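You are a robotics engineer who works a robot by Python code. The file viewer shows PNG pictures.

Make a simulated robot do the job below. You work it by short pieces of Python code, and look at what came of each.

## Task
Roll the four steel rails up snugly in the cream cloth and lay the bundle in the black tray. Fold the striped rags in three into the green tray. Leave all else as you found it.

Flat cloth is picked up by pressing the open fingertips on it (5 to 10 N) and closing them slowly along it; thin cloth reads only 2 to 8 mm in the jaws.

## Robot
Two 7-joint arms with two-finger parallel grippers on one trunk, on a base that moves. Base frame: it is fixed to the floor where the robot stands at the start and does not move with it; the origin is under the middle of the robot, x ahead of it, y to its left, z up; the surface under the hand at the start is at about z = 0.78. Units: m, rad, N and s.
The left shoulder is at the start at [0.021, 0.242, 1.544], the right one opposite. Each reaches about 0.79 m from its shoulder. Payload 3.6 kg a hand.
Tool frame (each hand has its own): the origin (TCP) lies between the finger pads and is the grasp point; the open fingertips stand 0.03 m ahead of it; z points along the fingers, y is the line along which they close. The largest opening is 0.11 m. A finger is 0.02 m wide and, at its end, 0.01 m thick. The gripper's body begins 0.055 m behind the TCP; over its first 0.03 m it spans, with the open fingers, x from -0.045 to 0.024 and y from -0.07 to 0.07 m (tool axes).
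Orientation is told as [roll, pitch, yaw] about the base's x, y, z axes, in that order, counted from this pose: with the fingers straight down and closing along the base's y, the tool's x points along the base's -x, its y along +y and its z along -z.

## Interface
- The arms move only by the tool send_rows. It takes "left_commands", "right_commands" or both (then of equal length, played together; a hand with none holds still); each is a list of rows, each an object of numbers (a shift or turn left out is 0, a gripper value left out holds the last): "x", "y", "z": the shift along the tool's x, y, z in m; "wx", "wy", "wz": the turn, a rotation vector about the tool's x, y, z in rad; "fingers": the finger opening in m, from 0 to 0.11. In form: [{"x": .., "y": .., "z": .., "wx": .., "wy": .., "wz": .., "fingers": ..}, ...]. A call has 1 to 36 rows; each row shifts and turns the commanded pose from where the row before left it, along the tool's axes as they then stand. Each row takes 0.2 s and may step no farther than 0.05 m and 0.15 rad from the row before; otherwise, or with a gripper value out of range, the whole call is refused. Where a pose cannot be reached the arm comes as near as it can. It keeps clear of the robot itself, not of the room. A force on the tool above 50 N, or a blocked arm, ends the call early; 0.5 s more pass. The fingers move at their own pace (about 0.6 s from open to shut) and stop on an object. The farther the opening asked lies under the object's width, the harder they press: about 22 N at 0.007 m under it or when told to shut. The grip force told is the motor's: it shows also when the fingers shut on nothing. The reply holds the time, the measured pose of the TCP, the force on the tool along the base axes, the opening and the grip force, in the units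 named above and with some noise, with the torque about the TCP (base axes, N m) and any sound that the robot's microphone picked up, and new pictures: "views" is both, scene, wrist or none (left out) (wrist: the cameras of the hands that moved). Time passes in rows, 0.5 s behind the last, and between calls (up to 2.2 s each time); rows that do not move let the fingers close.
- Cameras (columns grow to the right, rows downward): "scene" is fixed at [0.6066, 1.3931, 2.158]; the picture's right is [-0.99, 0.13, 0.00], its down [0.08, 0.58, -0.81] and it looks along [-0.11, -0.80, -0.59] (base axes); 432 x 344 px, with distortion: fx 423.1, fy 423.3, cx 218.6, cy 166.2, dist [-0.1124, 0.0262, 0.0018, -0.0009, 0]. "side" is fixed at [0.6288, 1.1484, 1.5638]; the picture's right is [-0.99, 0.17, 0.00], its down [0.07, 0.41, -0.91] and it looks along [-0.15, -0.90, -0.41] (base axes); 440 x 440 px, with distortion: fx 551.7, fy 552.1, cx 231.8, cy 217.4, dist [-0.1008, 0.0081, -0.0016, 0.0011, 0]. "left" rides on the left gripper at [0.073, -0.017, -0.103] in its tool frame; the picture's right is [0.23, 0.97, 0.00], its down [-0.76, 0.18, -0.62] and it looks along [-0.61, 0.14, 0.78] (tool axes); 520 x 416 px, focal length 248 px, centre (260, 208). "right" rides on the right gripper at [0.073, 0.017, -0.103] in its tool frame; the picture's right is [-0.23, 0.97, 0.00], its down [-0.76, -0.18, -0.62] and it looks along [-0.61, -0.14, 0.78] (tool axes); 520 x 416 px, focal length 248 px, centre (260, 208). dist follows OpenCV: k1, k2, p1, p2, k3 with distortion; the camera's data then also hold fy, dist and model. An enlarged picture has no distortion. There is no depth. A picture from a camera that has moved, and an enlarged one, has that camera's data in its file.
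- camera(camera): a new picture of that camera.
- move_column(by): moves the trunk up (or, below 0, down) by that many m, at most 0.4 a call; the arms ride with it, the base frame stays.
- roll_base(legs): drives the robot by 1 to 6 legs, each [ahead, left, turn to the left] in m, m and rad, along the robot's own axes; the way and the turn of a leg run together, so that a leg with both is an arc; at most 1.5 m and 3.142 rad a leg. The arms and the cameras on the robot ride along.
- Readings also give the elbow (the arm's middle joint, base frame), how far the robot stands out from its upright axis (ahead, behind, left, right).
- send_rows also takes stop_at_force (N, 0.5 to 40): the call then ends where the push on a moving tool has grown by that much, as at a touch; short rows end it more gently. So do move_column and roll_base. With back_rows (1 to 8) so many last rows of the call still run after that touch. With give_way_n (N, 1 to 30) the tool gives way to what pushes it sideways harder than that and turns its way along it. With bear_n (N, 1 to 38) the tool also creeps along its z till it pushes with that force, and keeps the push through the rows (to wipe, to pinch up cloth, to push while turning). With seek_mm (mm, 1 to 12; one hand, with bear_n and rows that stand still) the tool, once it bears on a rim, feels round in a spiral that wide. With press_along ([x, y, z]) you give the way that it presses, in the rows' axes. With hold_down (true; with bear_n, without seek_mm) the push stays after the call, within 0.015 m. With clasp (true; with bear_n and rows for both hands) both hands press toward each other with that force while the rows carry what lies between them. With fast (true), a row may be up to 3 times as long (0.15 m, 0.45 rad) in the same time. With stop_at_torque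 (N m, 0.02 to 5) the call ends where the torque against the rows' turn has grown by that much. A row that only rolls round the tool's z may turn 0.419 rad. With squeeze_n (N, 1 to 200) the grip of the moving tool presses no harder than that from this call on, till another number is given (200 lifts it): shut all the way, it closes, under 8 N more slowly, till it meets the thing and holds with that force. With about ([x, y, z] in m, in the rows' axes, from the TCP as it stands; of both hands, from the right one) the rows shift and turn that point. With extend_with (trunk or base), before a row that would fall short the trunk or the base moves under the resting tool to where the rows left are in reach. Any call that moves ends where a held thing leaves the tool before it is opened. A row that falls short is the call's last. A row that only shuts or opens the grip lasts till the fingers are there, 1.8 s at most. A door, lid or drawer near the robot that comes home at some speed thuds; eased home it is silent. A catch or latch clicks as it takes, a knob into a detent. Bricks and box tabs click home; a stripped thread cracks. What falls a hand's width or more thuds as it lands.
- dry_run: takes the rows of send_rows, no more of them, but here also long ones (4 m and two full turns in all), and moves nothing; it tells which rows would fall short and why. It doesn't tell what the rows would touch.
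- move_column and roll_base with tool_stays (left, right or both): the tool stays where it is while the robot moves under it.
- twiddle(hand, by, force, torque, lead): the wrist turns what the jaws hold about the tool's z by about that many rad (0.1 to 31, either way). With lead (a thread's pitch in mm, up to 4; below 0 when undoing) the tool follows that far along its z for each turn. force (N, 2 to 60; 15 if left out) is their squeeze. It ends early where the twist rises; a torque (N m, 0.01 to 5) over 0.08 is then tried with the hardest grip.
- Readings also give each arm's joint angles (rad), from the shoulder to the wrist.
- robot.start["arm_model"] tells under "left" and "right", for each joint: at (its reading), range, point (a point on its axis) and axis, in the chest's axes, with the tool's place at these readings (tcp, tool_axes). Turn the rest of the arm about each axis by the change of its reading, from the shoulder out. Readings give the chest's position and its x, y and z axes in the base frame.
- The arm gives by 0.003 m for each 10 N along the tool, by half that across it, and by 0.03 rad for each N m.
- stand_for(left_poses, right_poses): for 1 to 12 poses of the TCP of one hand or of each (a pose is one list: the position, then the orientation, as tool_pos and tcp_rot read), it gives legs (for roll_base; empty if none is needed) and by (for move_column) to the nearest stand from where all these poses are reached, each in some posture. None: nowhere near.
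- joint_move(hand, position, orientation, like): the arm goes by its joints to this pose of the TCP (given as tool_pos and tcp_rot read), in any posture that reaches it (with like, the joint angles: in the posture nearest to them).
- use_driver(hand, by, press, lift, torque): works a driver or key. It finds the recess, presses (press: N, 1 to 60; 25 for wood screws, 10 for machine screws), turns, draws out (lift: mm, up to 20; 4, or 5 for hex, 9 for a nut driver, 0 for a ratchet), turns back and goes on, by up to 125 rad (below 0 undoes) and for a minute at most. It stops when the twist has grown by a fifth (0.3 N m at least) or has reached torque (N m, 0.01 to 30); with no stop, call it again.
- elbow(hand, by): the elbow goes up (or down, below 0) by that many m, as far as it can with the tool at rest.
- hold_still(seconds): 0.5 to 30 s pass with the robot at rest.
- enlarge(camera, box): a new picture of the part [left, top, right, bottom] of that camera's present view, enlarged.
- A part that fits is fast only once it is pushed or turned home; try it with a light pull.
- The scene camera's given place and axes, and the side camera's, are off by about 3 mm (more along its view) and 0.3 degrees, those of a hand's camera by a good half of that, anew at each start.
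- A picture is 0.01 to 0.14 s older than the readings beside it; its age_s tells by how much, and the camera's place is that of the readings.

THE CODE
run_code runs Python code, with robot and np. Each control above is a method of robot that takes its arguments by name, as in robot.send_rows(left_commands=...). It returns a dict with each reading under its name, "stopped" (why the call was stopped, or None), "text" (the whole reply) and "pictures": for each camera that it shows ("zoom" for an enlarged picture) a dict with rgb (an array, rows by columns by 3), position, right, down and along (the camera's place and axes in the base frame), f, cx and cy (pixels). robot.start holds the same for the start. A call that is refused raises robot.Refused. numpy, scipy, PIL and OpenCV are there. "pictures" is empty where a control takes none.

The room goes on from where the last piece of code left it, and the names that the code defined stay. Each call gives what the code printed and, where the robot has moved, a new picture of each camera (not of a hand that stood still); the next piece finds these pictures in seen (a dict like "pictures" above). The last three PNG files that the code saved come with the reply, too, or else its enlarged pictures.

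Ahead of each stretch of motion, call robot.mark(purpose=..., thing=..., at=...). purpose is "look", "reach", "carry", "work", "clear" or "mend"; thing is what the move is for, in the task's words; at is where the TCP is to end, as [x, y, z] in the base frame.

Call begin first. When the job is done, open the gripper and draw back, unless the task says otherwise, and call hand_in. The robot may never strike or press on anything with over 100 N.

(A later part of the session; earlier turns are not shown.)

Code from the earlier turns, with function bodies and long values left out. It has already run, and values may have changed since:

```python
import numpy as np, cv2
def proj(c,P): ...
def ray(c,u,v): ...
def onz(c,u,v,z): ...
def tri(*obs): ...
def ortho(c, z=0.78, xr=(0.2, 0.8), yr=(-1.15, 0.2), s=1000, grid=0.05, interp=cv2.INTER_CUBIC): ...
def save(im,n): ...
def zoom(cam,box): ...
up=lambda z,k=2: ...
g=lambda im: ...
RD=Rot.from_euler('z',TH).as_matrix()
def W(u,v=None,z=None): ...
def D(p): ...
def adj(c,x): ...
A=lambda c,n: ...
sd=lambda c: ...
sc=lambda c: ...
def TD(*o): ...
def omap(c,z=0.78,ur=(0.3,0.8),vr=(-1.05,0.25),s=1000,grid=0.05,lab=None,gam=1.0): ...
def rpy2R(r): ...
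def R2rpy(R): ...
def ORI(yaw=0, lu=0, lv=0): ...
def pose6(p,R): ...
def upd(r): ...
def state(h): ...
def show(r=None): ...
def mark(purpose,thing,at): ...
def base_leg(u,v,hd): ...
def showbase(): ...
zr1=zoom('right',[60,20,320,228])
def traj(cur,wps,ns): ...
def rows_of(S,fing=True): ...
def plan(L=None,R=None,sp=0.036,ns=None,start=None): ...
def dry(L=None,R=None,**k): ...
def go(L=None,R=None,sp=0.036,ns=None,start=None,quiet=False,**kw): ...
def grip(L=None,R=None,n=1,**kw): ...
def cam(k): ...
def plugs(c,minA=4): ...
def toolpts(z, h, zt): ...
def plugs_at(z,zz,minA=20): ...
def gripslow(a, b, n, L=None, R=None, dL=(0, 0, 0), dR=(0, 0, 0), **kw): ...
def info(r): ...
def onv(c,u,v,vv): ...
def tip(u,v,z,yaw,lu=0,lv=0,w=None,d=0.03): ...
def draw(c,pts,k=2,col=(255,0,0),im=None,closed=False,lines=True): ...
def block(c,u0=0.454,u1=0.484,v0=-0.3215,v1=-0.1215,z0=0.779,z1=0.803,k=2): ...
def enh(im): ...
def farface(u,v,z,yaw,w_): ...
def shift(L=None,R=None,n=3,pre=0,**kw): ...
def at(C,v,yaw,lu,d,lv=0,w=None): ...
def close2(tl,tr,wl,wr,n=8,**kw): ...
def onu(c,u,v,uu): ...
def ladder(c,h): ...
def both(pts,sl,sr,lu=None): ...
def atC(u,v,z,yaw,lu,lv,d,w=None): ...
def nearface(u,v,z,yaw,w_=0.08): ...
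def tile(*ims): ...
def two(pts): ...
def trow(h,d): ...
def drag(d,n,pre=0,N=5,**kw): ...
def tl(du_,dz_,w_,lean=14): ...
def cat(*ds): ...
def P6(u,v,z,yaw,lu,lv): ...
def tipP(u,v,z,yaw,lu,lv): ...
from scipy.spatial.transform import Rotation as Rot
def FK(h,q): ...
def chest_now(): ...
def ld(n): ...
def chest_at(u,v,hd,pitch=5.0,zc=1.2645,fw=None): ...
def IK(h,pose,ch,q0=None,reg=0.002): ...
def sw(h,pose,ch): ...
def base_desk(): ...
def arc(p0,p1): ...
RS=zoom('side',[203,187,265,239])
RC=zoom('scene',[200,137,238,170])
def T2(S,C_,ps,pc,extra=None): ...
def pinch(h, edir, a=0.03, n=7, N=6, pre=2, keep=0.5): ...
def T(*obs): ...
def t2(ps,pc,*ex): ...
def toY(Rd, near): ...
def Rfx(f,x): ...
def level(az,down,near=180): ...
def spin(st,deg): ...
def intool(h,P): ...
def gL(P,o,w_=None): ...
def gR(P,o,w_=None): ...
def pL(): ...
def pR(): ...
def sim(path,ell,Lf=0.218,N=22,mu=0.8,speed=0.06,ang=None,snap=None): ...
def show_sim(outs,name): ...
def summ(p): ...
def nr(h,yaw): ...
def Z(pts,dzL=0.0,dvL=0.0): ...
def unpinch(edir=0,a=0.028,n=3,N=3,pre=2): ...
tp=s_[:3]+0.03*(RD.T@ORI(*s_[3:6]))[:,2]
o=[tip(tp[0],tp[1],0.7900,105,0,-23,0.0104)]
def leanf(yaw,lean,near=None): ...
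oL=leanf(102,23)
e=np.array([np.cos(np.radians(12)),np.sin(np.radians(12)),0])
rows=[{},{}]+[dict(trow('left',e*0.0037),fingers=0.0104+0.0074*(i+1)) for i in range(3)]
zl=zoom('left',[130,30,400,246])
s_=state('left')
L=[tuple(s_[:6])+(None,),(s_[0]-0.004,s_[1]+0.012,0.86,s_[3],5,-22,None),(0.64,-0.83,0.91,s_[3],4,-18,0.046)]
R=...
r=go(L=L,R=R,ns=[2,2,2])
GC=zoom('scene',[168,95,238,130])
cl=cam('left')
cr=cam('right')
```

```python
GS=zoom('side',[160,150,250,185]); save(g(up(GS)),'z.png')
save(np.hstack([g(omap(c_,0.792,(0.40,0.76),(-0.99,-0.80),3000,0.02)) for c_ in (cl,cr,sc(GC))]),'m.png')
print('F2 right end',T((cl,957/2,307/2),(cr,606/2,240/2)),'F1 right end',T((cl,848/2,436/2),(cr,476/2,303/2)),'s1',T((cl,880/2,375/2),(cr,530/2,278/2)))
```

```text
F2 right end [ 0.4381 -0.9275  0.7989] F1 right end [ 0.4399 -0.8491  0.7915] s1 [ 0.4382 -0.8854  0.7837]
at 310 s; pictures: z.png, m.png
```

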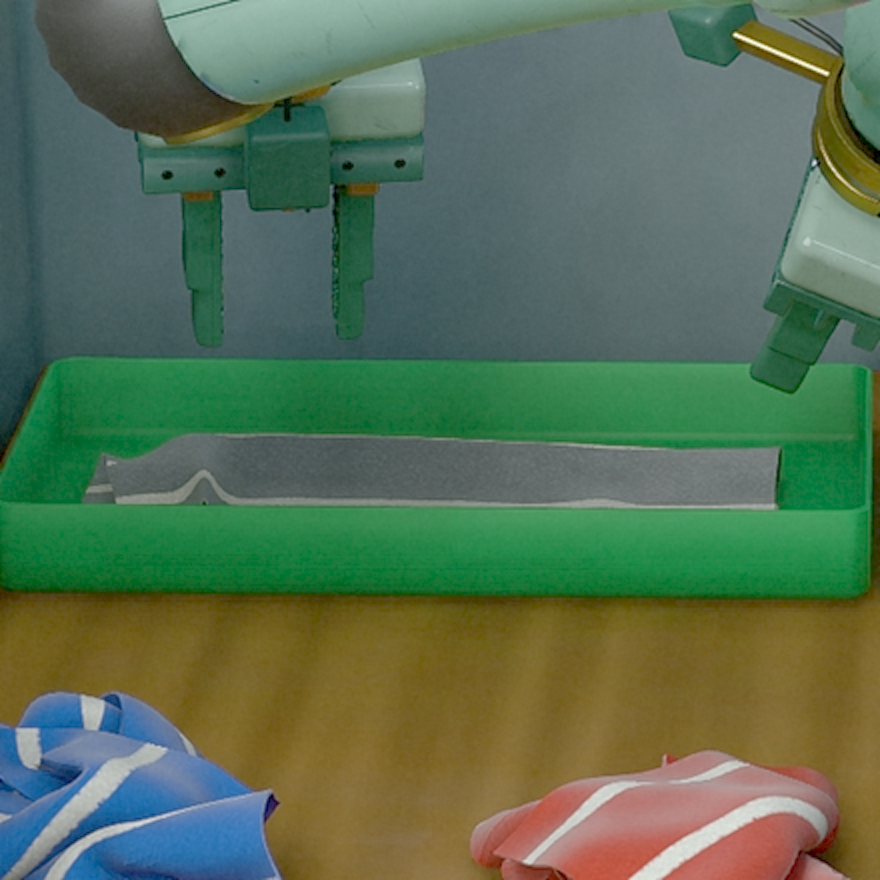

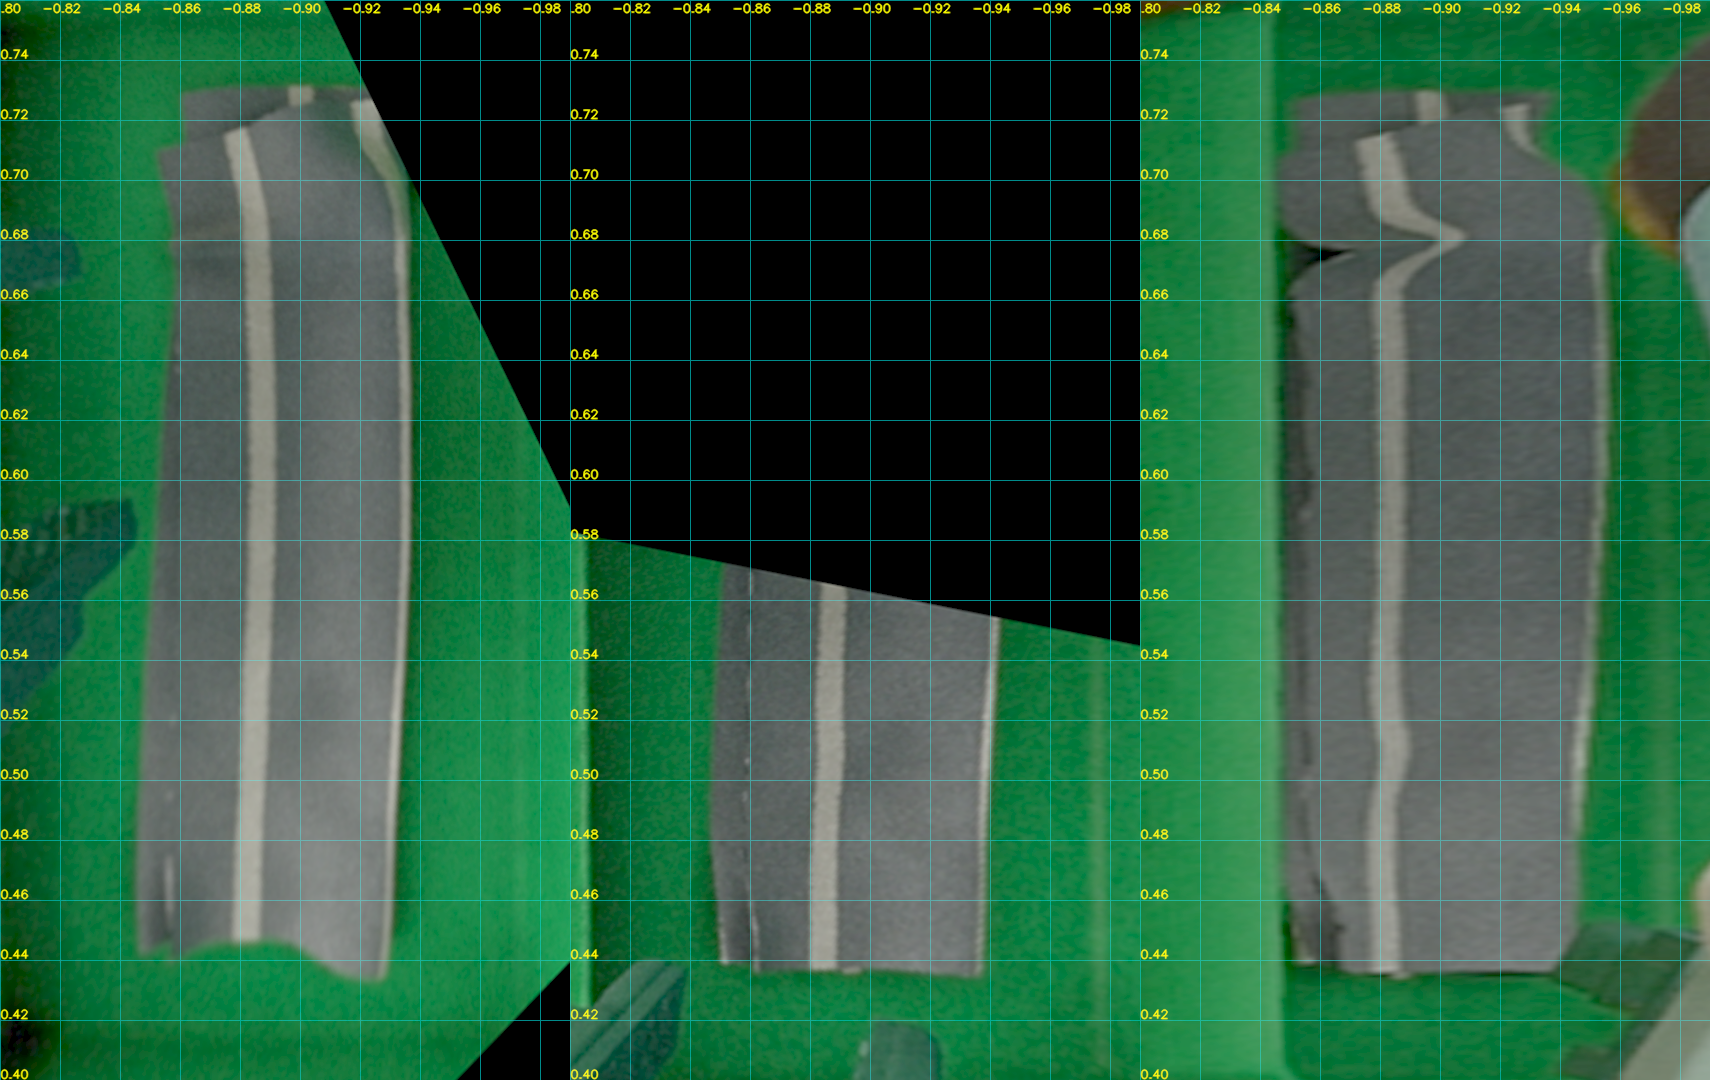

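```python
print(state('left'),state('right'))
L=[(0.56,-0.70,0.92,nr('left',-257)+60,2,-9,0.04),(0.485,-0.575,0.885,nr('left',-257)+131,0,0,0.04)]
d_=dry(L=L)
q,e,pts=IK('left',L[1][:6],chest_now()); print(e,np.round(q,2),np.round(pts[3],2))
S_=sd(RS); C_=sc(RC); 
print('C',T((C_,(1170-880)/2,133/2),(zr1,562/2,458/2)),'pleat top',T((S_,357/2,250/2),(C_,(1268-880)/2,118/2),(zr1,580/2,377/2)),'A',T((S_,106/2,398/2),(C_,(1037-880)/2,290/2),(zr1,877/2,483/2)),'AC fold',T((C_,(1490-880)/2,165/2),(zr1,532/2,160/2)))
```

```text
[   0.6403   -0.8298    0.9086 -257.2388    4.3567  -17.8312    0.0458] [  0.4214  -0.803    0.9077 180.1225  22.1883 -36.056    0.0322]
21 rows: every row is in reach
0.00013164730901297228 [ 1.23  1.03 -1.61  2.34  1.62 -1.72  0.65] [ 0.66 -0.35  1.13]
C [ 0.498  -0.6005  0.7804] pleat top [ 0.4672 -0.5767  0.8034] A [ 0.5249 -0.4872  0.8019] AC fold [ 0.4047 -0.5703  0.7941]
at 310 s; pictures: scene, side
```

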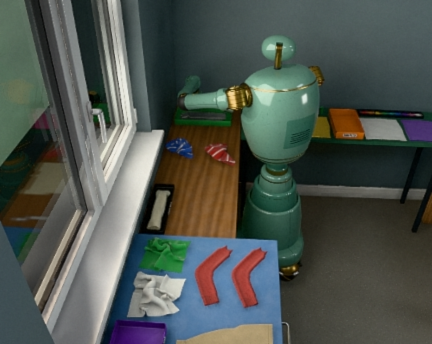

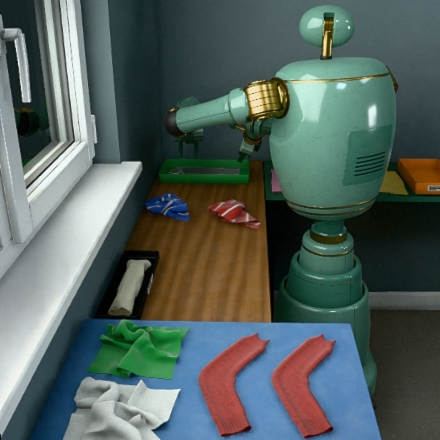

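```python
mark('reach','red striped rag',(0.472,-0.572,0.815))
L=[(0.56,-0.70,0.92,-197,2,-9,0.04),(0.478,-0.575,0.885,-120,0,0,0.034)]
r=go(L=L,ns=[8,10])
cl=cam('left'); zl=zoom('left',[130,20,400,236]); save(g(up(zl)),'l.png')
save(np.hstack([g(omap(cl,zz,(0.39,0.55),(-0.63,-0.49),5500,0.01)) for zz in (0.781,0.80)]),'m.png')
```

```text
["left joints allow a turn about the tool's z of: [3.665, -2.094]"]
left p [ 0.4766 -0.5754  0.8852] o [-119.6   -0.1    0.2] w 0.0339 gf 0.1 F [0.2 0.1 0.1] elb [ 0.66 -0.36  1.13] q [ 1.24  1.01 -1.63  2.35  1.62 -1.72  0.8 ]
right p [ 0.4204 -0.8019  0.9082] o [180.1  22.2 -36.1] w 0.0322 gf 0.0 F [-0.4 -0.2  0.6] elb [ 0.1  -0.8   0.99] q [ 0.89  0.02 -1.29  1.7   0.8  -2.2  -1.96]
at 314 s; pictures: scene, left, side, l.png, m.png
```

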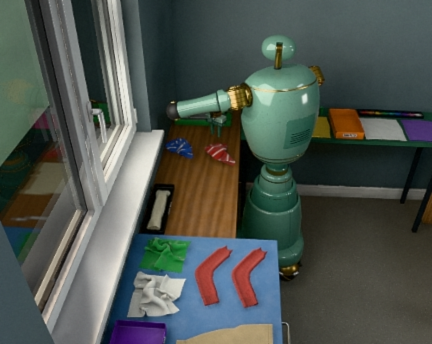

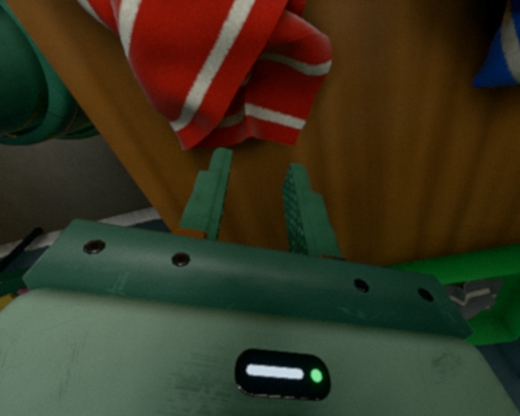

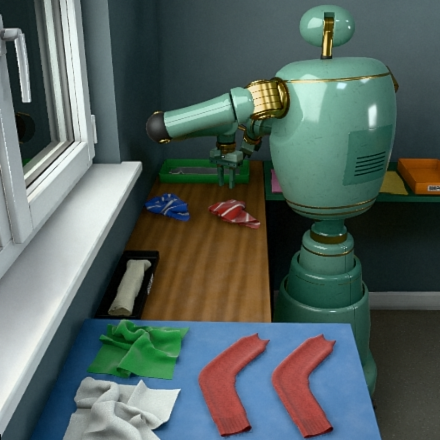

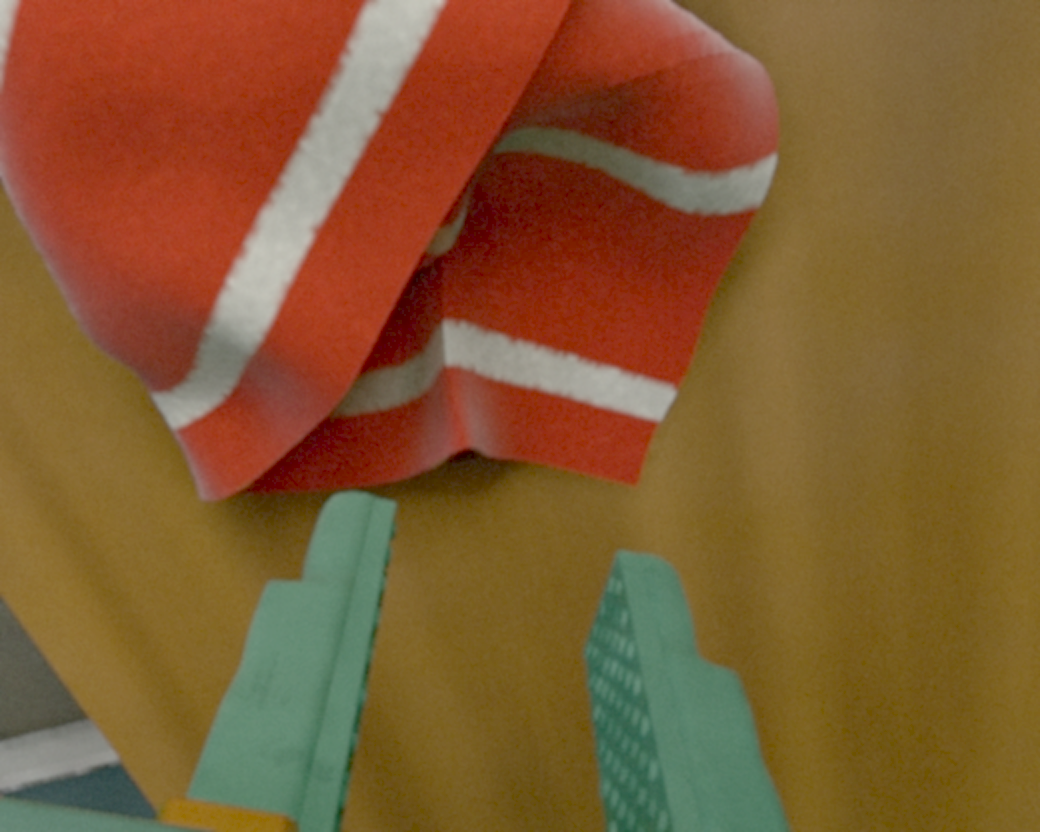

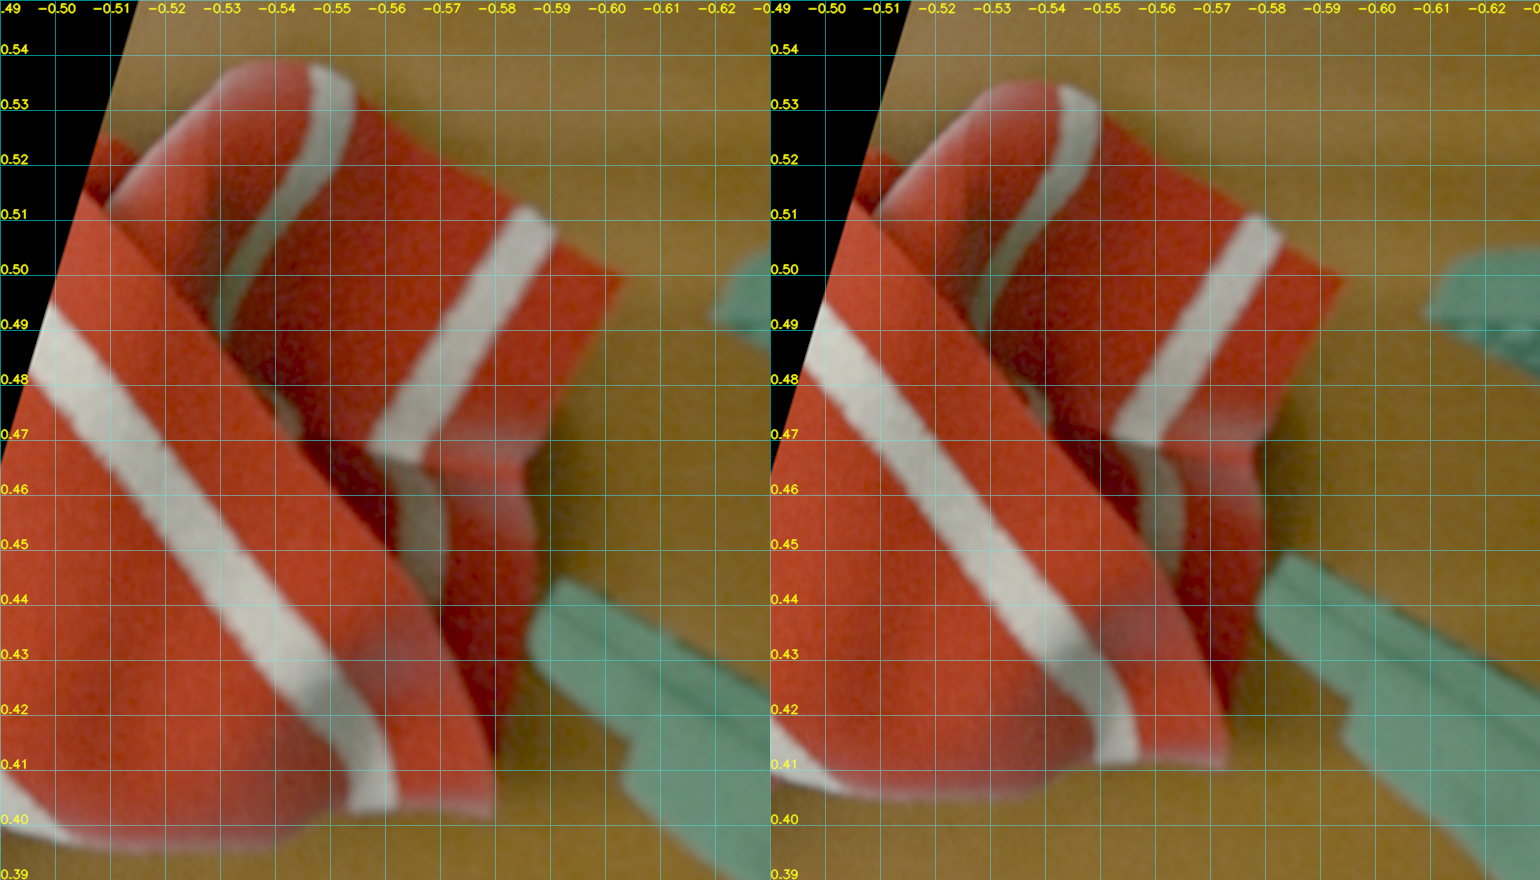

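```python
r=go(L=[(0.471,-0.573,0.85,-100,0,0,0.025),(0.470,-0.572,0.8135,-98,0,0,0.025)],ns=[3,3],quiet=True); print(r['stopped'],r['left_wrist_force'])
zl0=zoom('left',[170,70,350,230])
r=go(L=[(0.470,-0.572,0.8135,-98,0,0,0.0)],ns=[1])
zl=zoom('left',[170,70,350,230]); save(g(up(zl0)),'l0.png'); save(g(up(zl)),'l.png')
```

```text
["left joints allow a turn about the tool's z of: [4.189, -1.92]"]
None [0.5, 0.4, 0.0]
["left joints allow a turn about the tool's z of: [4.189, -1.92]"]
left p [ 0.4706 -0.5725  0.8139] o [-97.7  -0.1   0.2] w 0.0026 gf 21.7 F [0.5 0.4 0.5] elb [ 0.65 -0.36  1.09] q [ 1.07  0.94 -1.66  2.21  1.38 -1.59  1.11]
right p [ 0.4204 -0.8021  0.9081] o [180.1  22.2 -36.1] w 0.0322 gf 0.0 F [-0.3 -0.2  0.7] elb [ 0.1  -0.8   0.99] q [ 0.89  0.02 -1.29  1.7   0.8  -2.2  -1.96]
at 317 s; pictures: scene, left, side, l0.png, l.png
```

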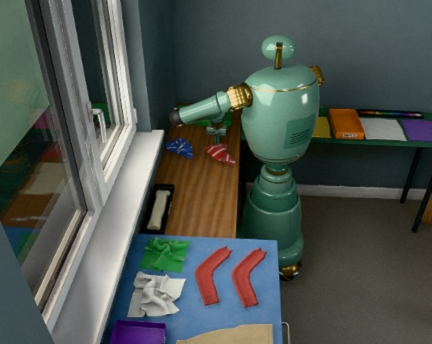

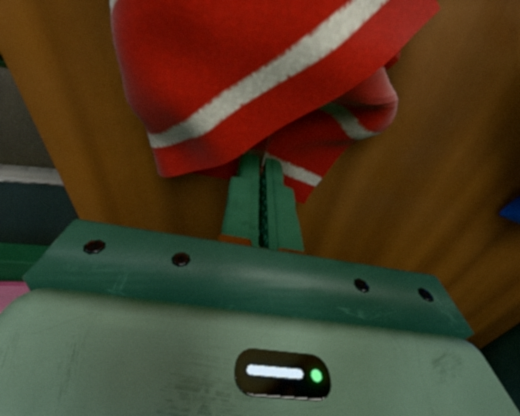

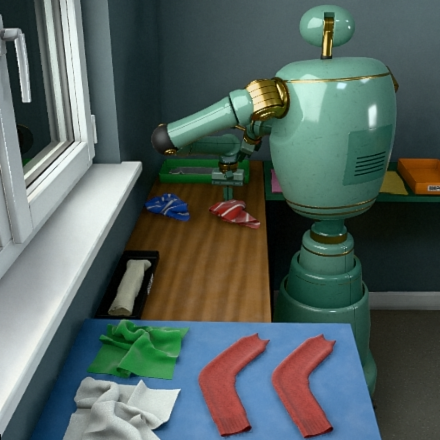

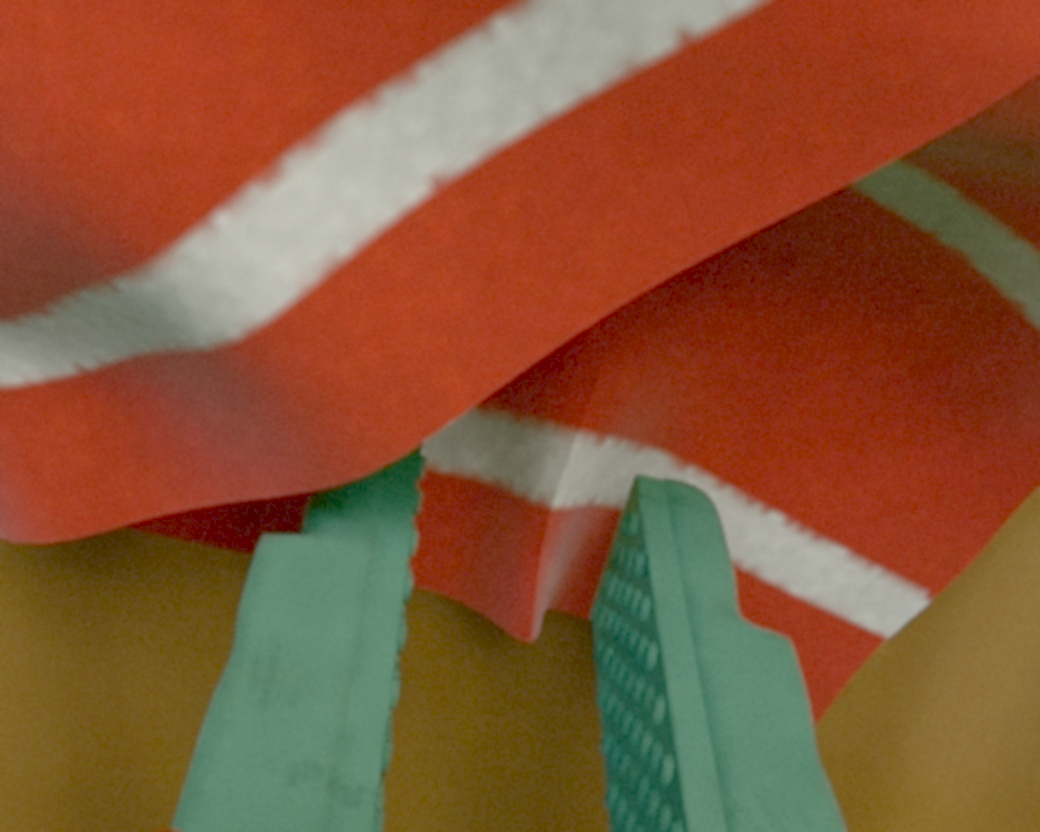

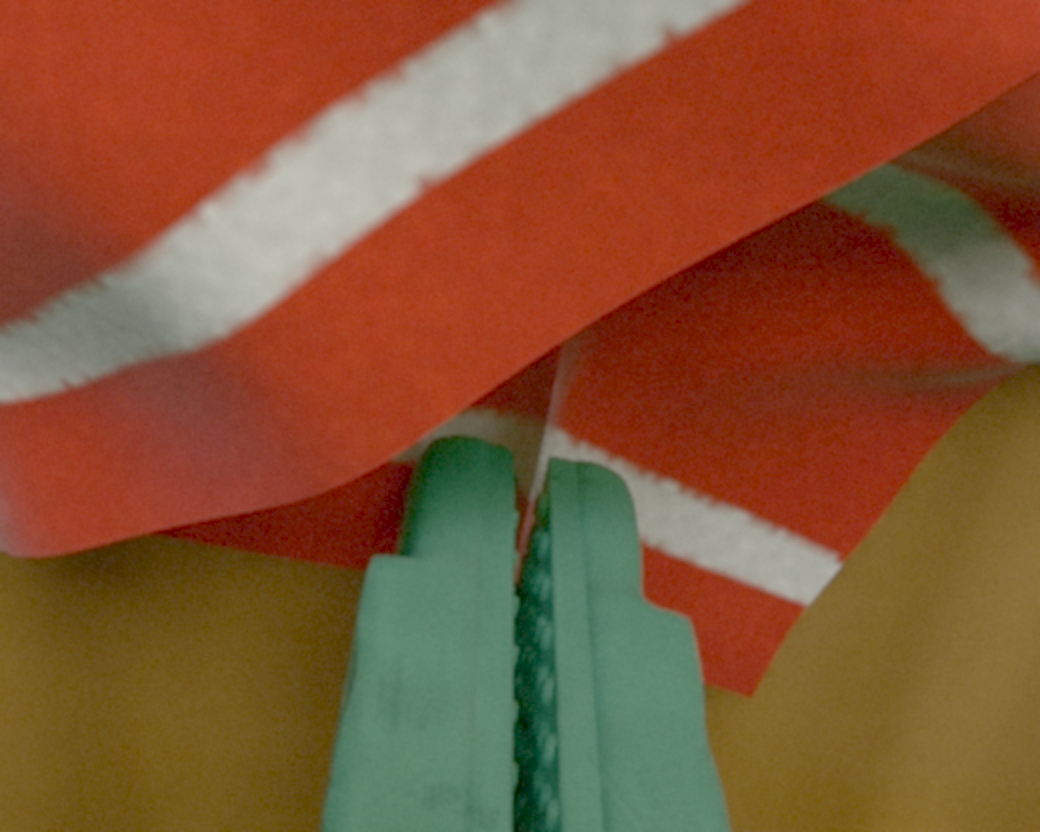

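```python
L=[(0.485,-0.60,0.90,-110,0,-3,None),(0.52,-0.67,1.05,-175,0,-17,None),tip(0.545,-0.775,1.165,-256,0,-35)]
R=[(0.405,-0.79,0.915,179,35,-32,0.032),(0.38,-0.75,0.94,177,58,-22,0.032),(0.375,-0.715,0.965)+level(-15,15)+(0.032,)]
d_=dry(L=L,R=R)
for az in (-10,-20,-30):
    q,e,pts=IK('right',tip(0.535,-0.73,0.95,*level(az,10))[:6],chest_now()); print(az,round(e,4),np.round(q,2),np.round(pts[5],2))
```

```text
27 rows: every row is in reach
-10 0.0001 [ 0.88  0.17 -1.46  1.74 -0.23 -0.85 -1.66] [ 0.32 -0.69  0.99]
-20 0.0001 [ 0.96  0.08 -1.6   1.72 -0.19 -1.2  -1.37] [ 0.33 -0.66  0.99]
-30 0.0001 [ 0.96 -0.02 -1.64  1.65 -0.12 -1.48 -1.22] [ 0.35 -0.62  0.99]
at 317 s; pictures: scene, side
```

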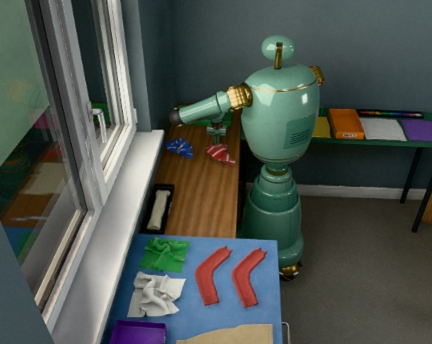

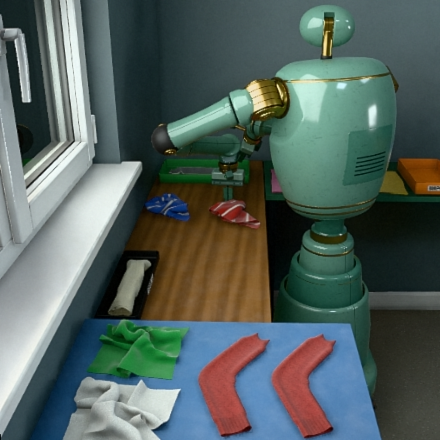

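```python
mark('work','red striped rag',L[-1][:3])
r=go(L=L,R=R,ns=[3,9,11])
GS=zoom('side',[160,90,260,190]); GC=zoom('scene',[170,75,240,135]); cr=cam('right'); cl=cam('left')
save(tile(g(up(GS)),g(up(GC))),'z.png'); save(g(up(cr)),'r.png'); save(g(up(cl)),'l.png')
```

```text
["left joints allow a turn about the tool's z of: [1.745, -4.887]", "right joints allow a turn about the tool's z of: [2.618, -2.967]"]
left p [ 0.5443 -0.7585  1.1895] o [-255.8    0.1  -34.9] w 0.0023 gf 21.9 F [ 0.4  0.3 -0.2] elb [ 0.66 -0.43  1.2 ] q [ 1.56  0.81 -0.95  2.    2.   -1.91 -1.76]
right p [ 0.3758 -0.7151  0.965 ] o [176.   74.5 -14.5] w 0.0322 gf 0.1 F [-0.3 -0.8  1.3] elb [-0.04 -0.83  0.98] q [ 0.76  0.46 -1.5   2.24 -0.11 -1.23 -1.64]
at 324 s; pictures: scene, right, left, side, z.png, r.png, l.png
```

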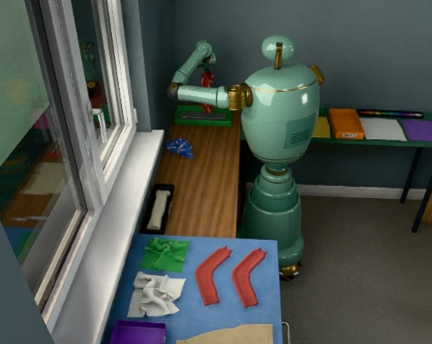

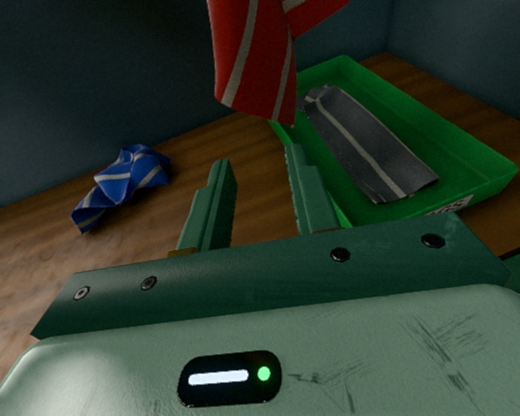

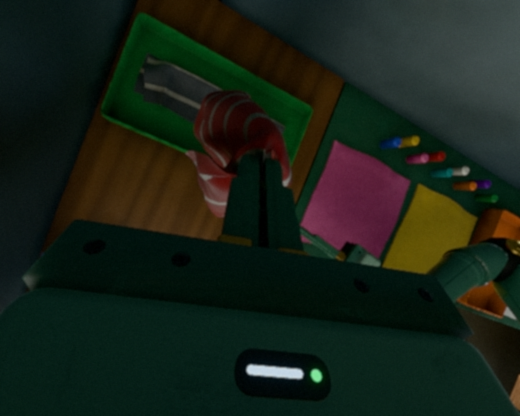

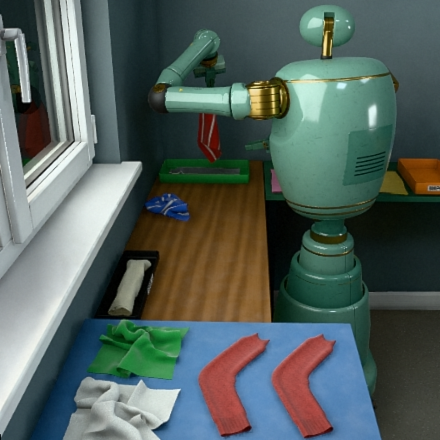

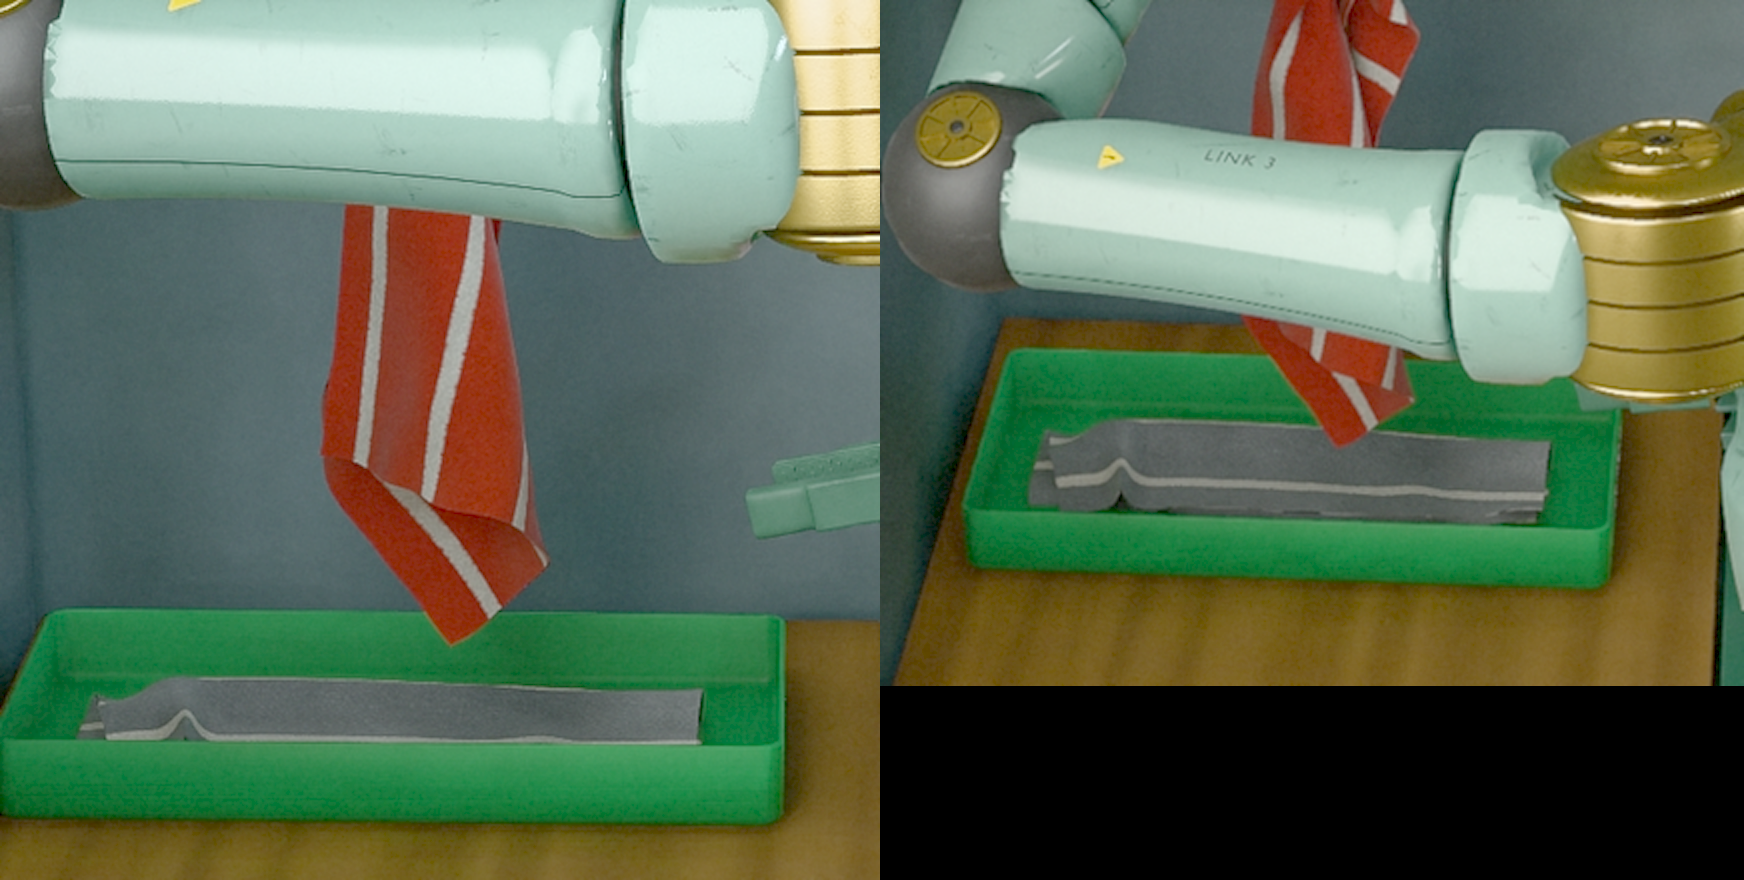

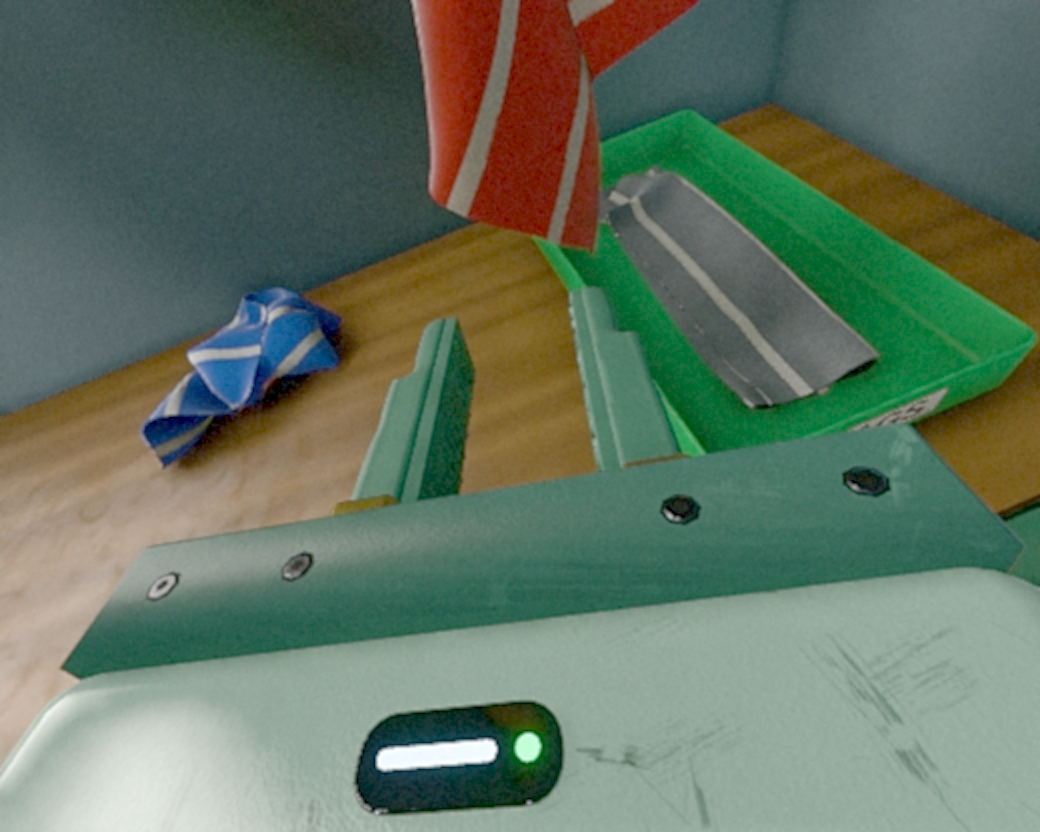

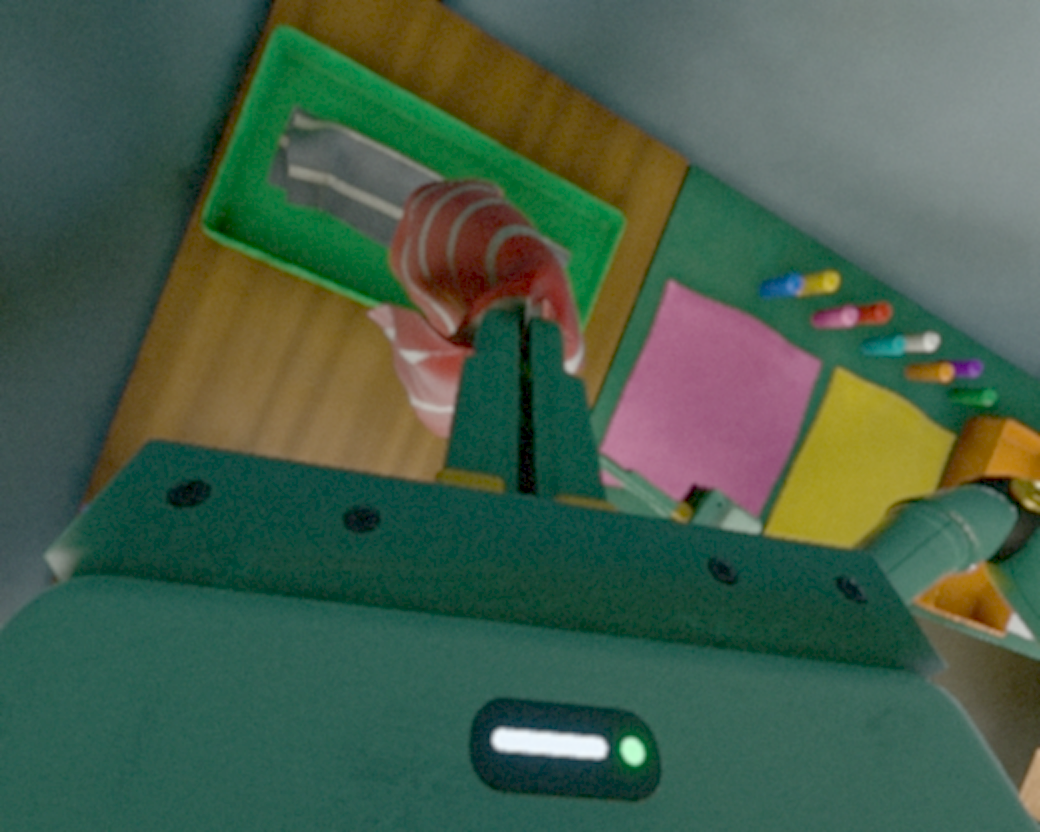

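```python
zl=zoom('left',[165,75,325,235]); save(g(up(zl)),'l.png')
z=zoom('scene',[190,60,228,92]); save(g(up(z)),'c.png')
z2=zoom('side',[185,55,235,100]); zr=zoom('right',[190,0,370,144]); save(tile(g(up(z2)),g(up(zr))[:,:900]),'z.png')
```

```text
at 325 s; pictures: l.png, c.png, z.png
```

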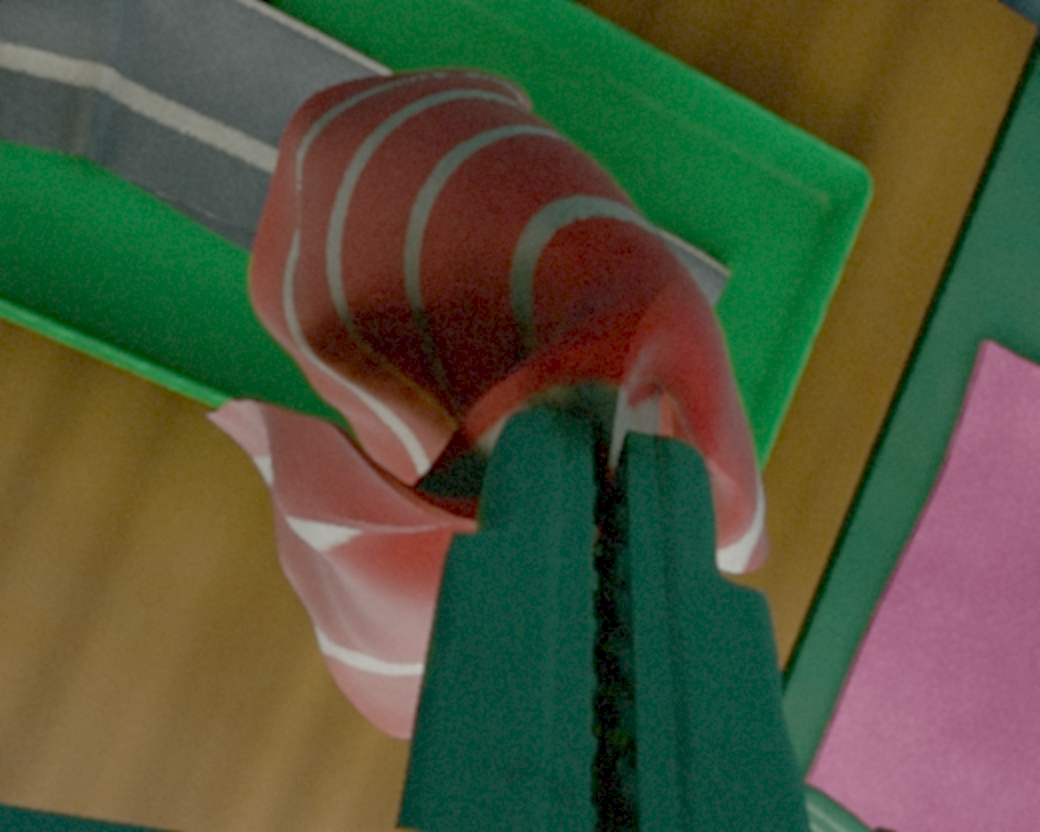

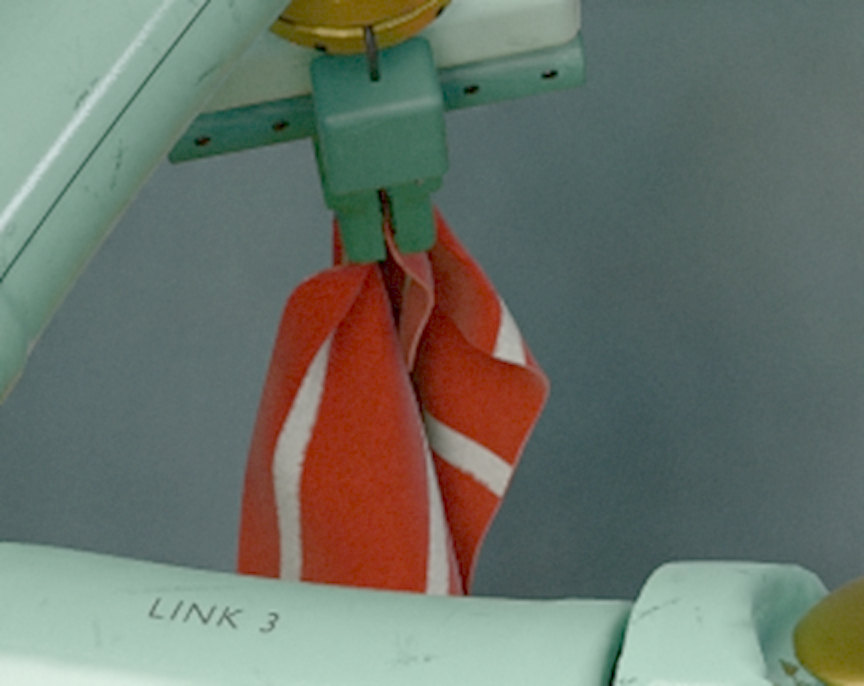

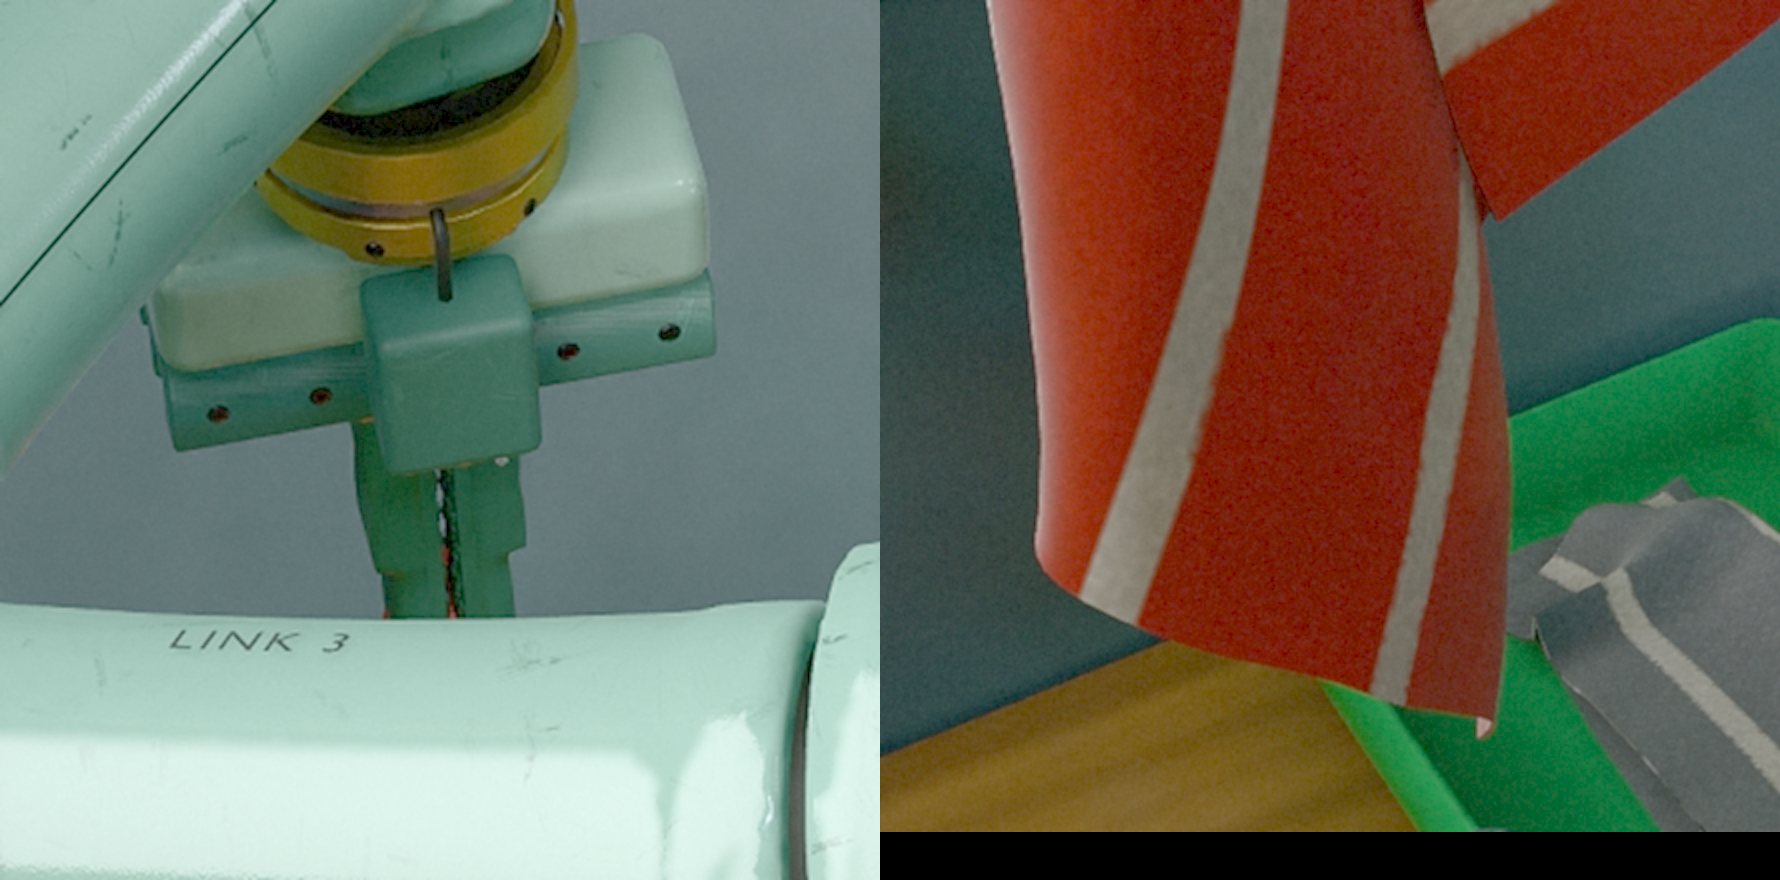

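```python
def leanaz(yaw,az,lean):
    a,l=np.radians(az),np.radians(lean); ax=np.array([np.sin(a),-np.cos(a),0])
    Rd=Rot.from_rotvec(ax*l).as_matrix()@RD.T@ORI(yaw,0,0); return toY(Rd,yaw)
print(leanaz(-85,-55,25),leanaz(-256,-90,35))
L=[tip(0.555,-0.77,1.165,*leanaz(-170,-55,28)),tip(0.565,-0.765,1.165,*leanaz(-85,-50,24))]
d_=dry(L=L)
mark('work','red striped rag',L[-1][:3])
r=go(L=L,ns=[11,11])
GS=zoom('side',[160,90,260,190]); GC=zoom('scene',[170,65,240,125]); cr=cam('right'); cl=cam('left')
save(tile(g(up(GS)),g(up(GC))),'z.png'); save(g(up(cr)),'r.png'); save(g(up(cl)),'l.png')
```

```text
(-82.31055759856869, 14.974010652715611, -20.25437001841066) (-256.0, 2.456576372130142e-15, -35.0)
27 rows: every row is in reach
["left joints allow a turn about the tool's z of: [4.712, -2.269]"]
left p [ 0.5569 -0.756   1.1925] o [-82.8  15.9 -18.3] w 0.0023 gf 22.0 F [ 0.3  0.3 -0.2] elb [ 0.64 -0.44  1.33] q [ 2.18  0.72 -1.69  1.88  2.17 -1.84  1.22]
right p [ 0.3757 -0.7155  0.965 ] o [176.   74.5 -14.5] w 0.0322 gf 0.0 F [-0.3 -0.8  1.5] elb [-0.04 -0.83  0.98] q [ 0.76  0.46 -1.5   2.24 -0.11 -1.23 -1.64]
at 331 s; pictures: scene, left, side, z.png, r.png, l.png
```

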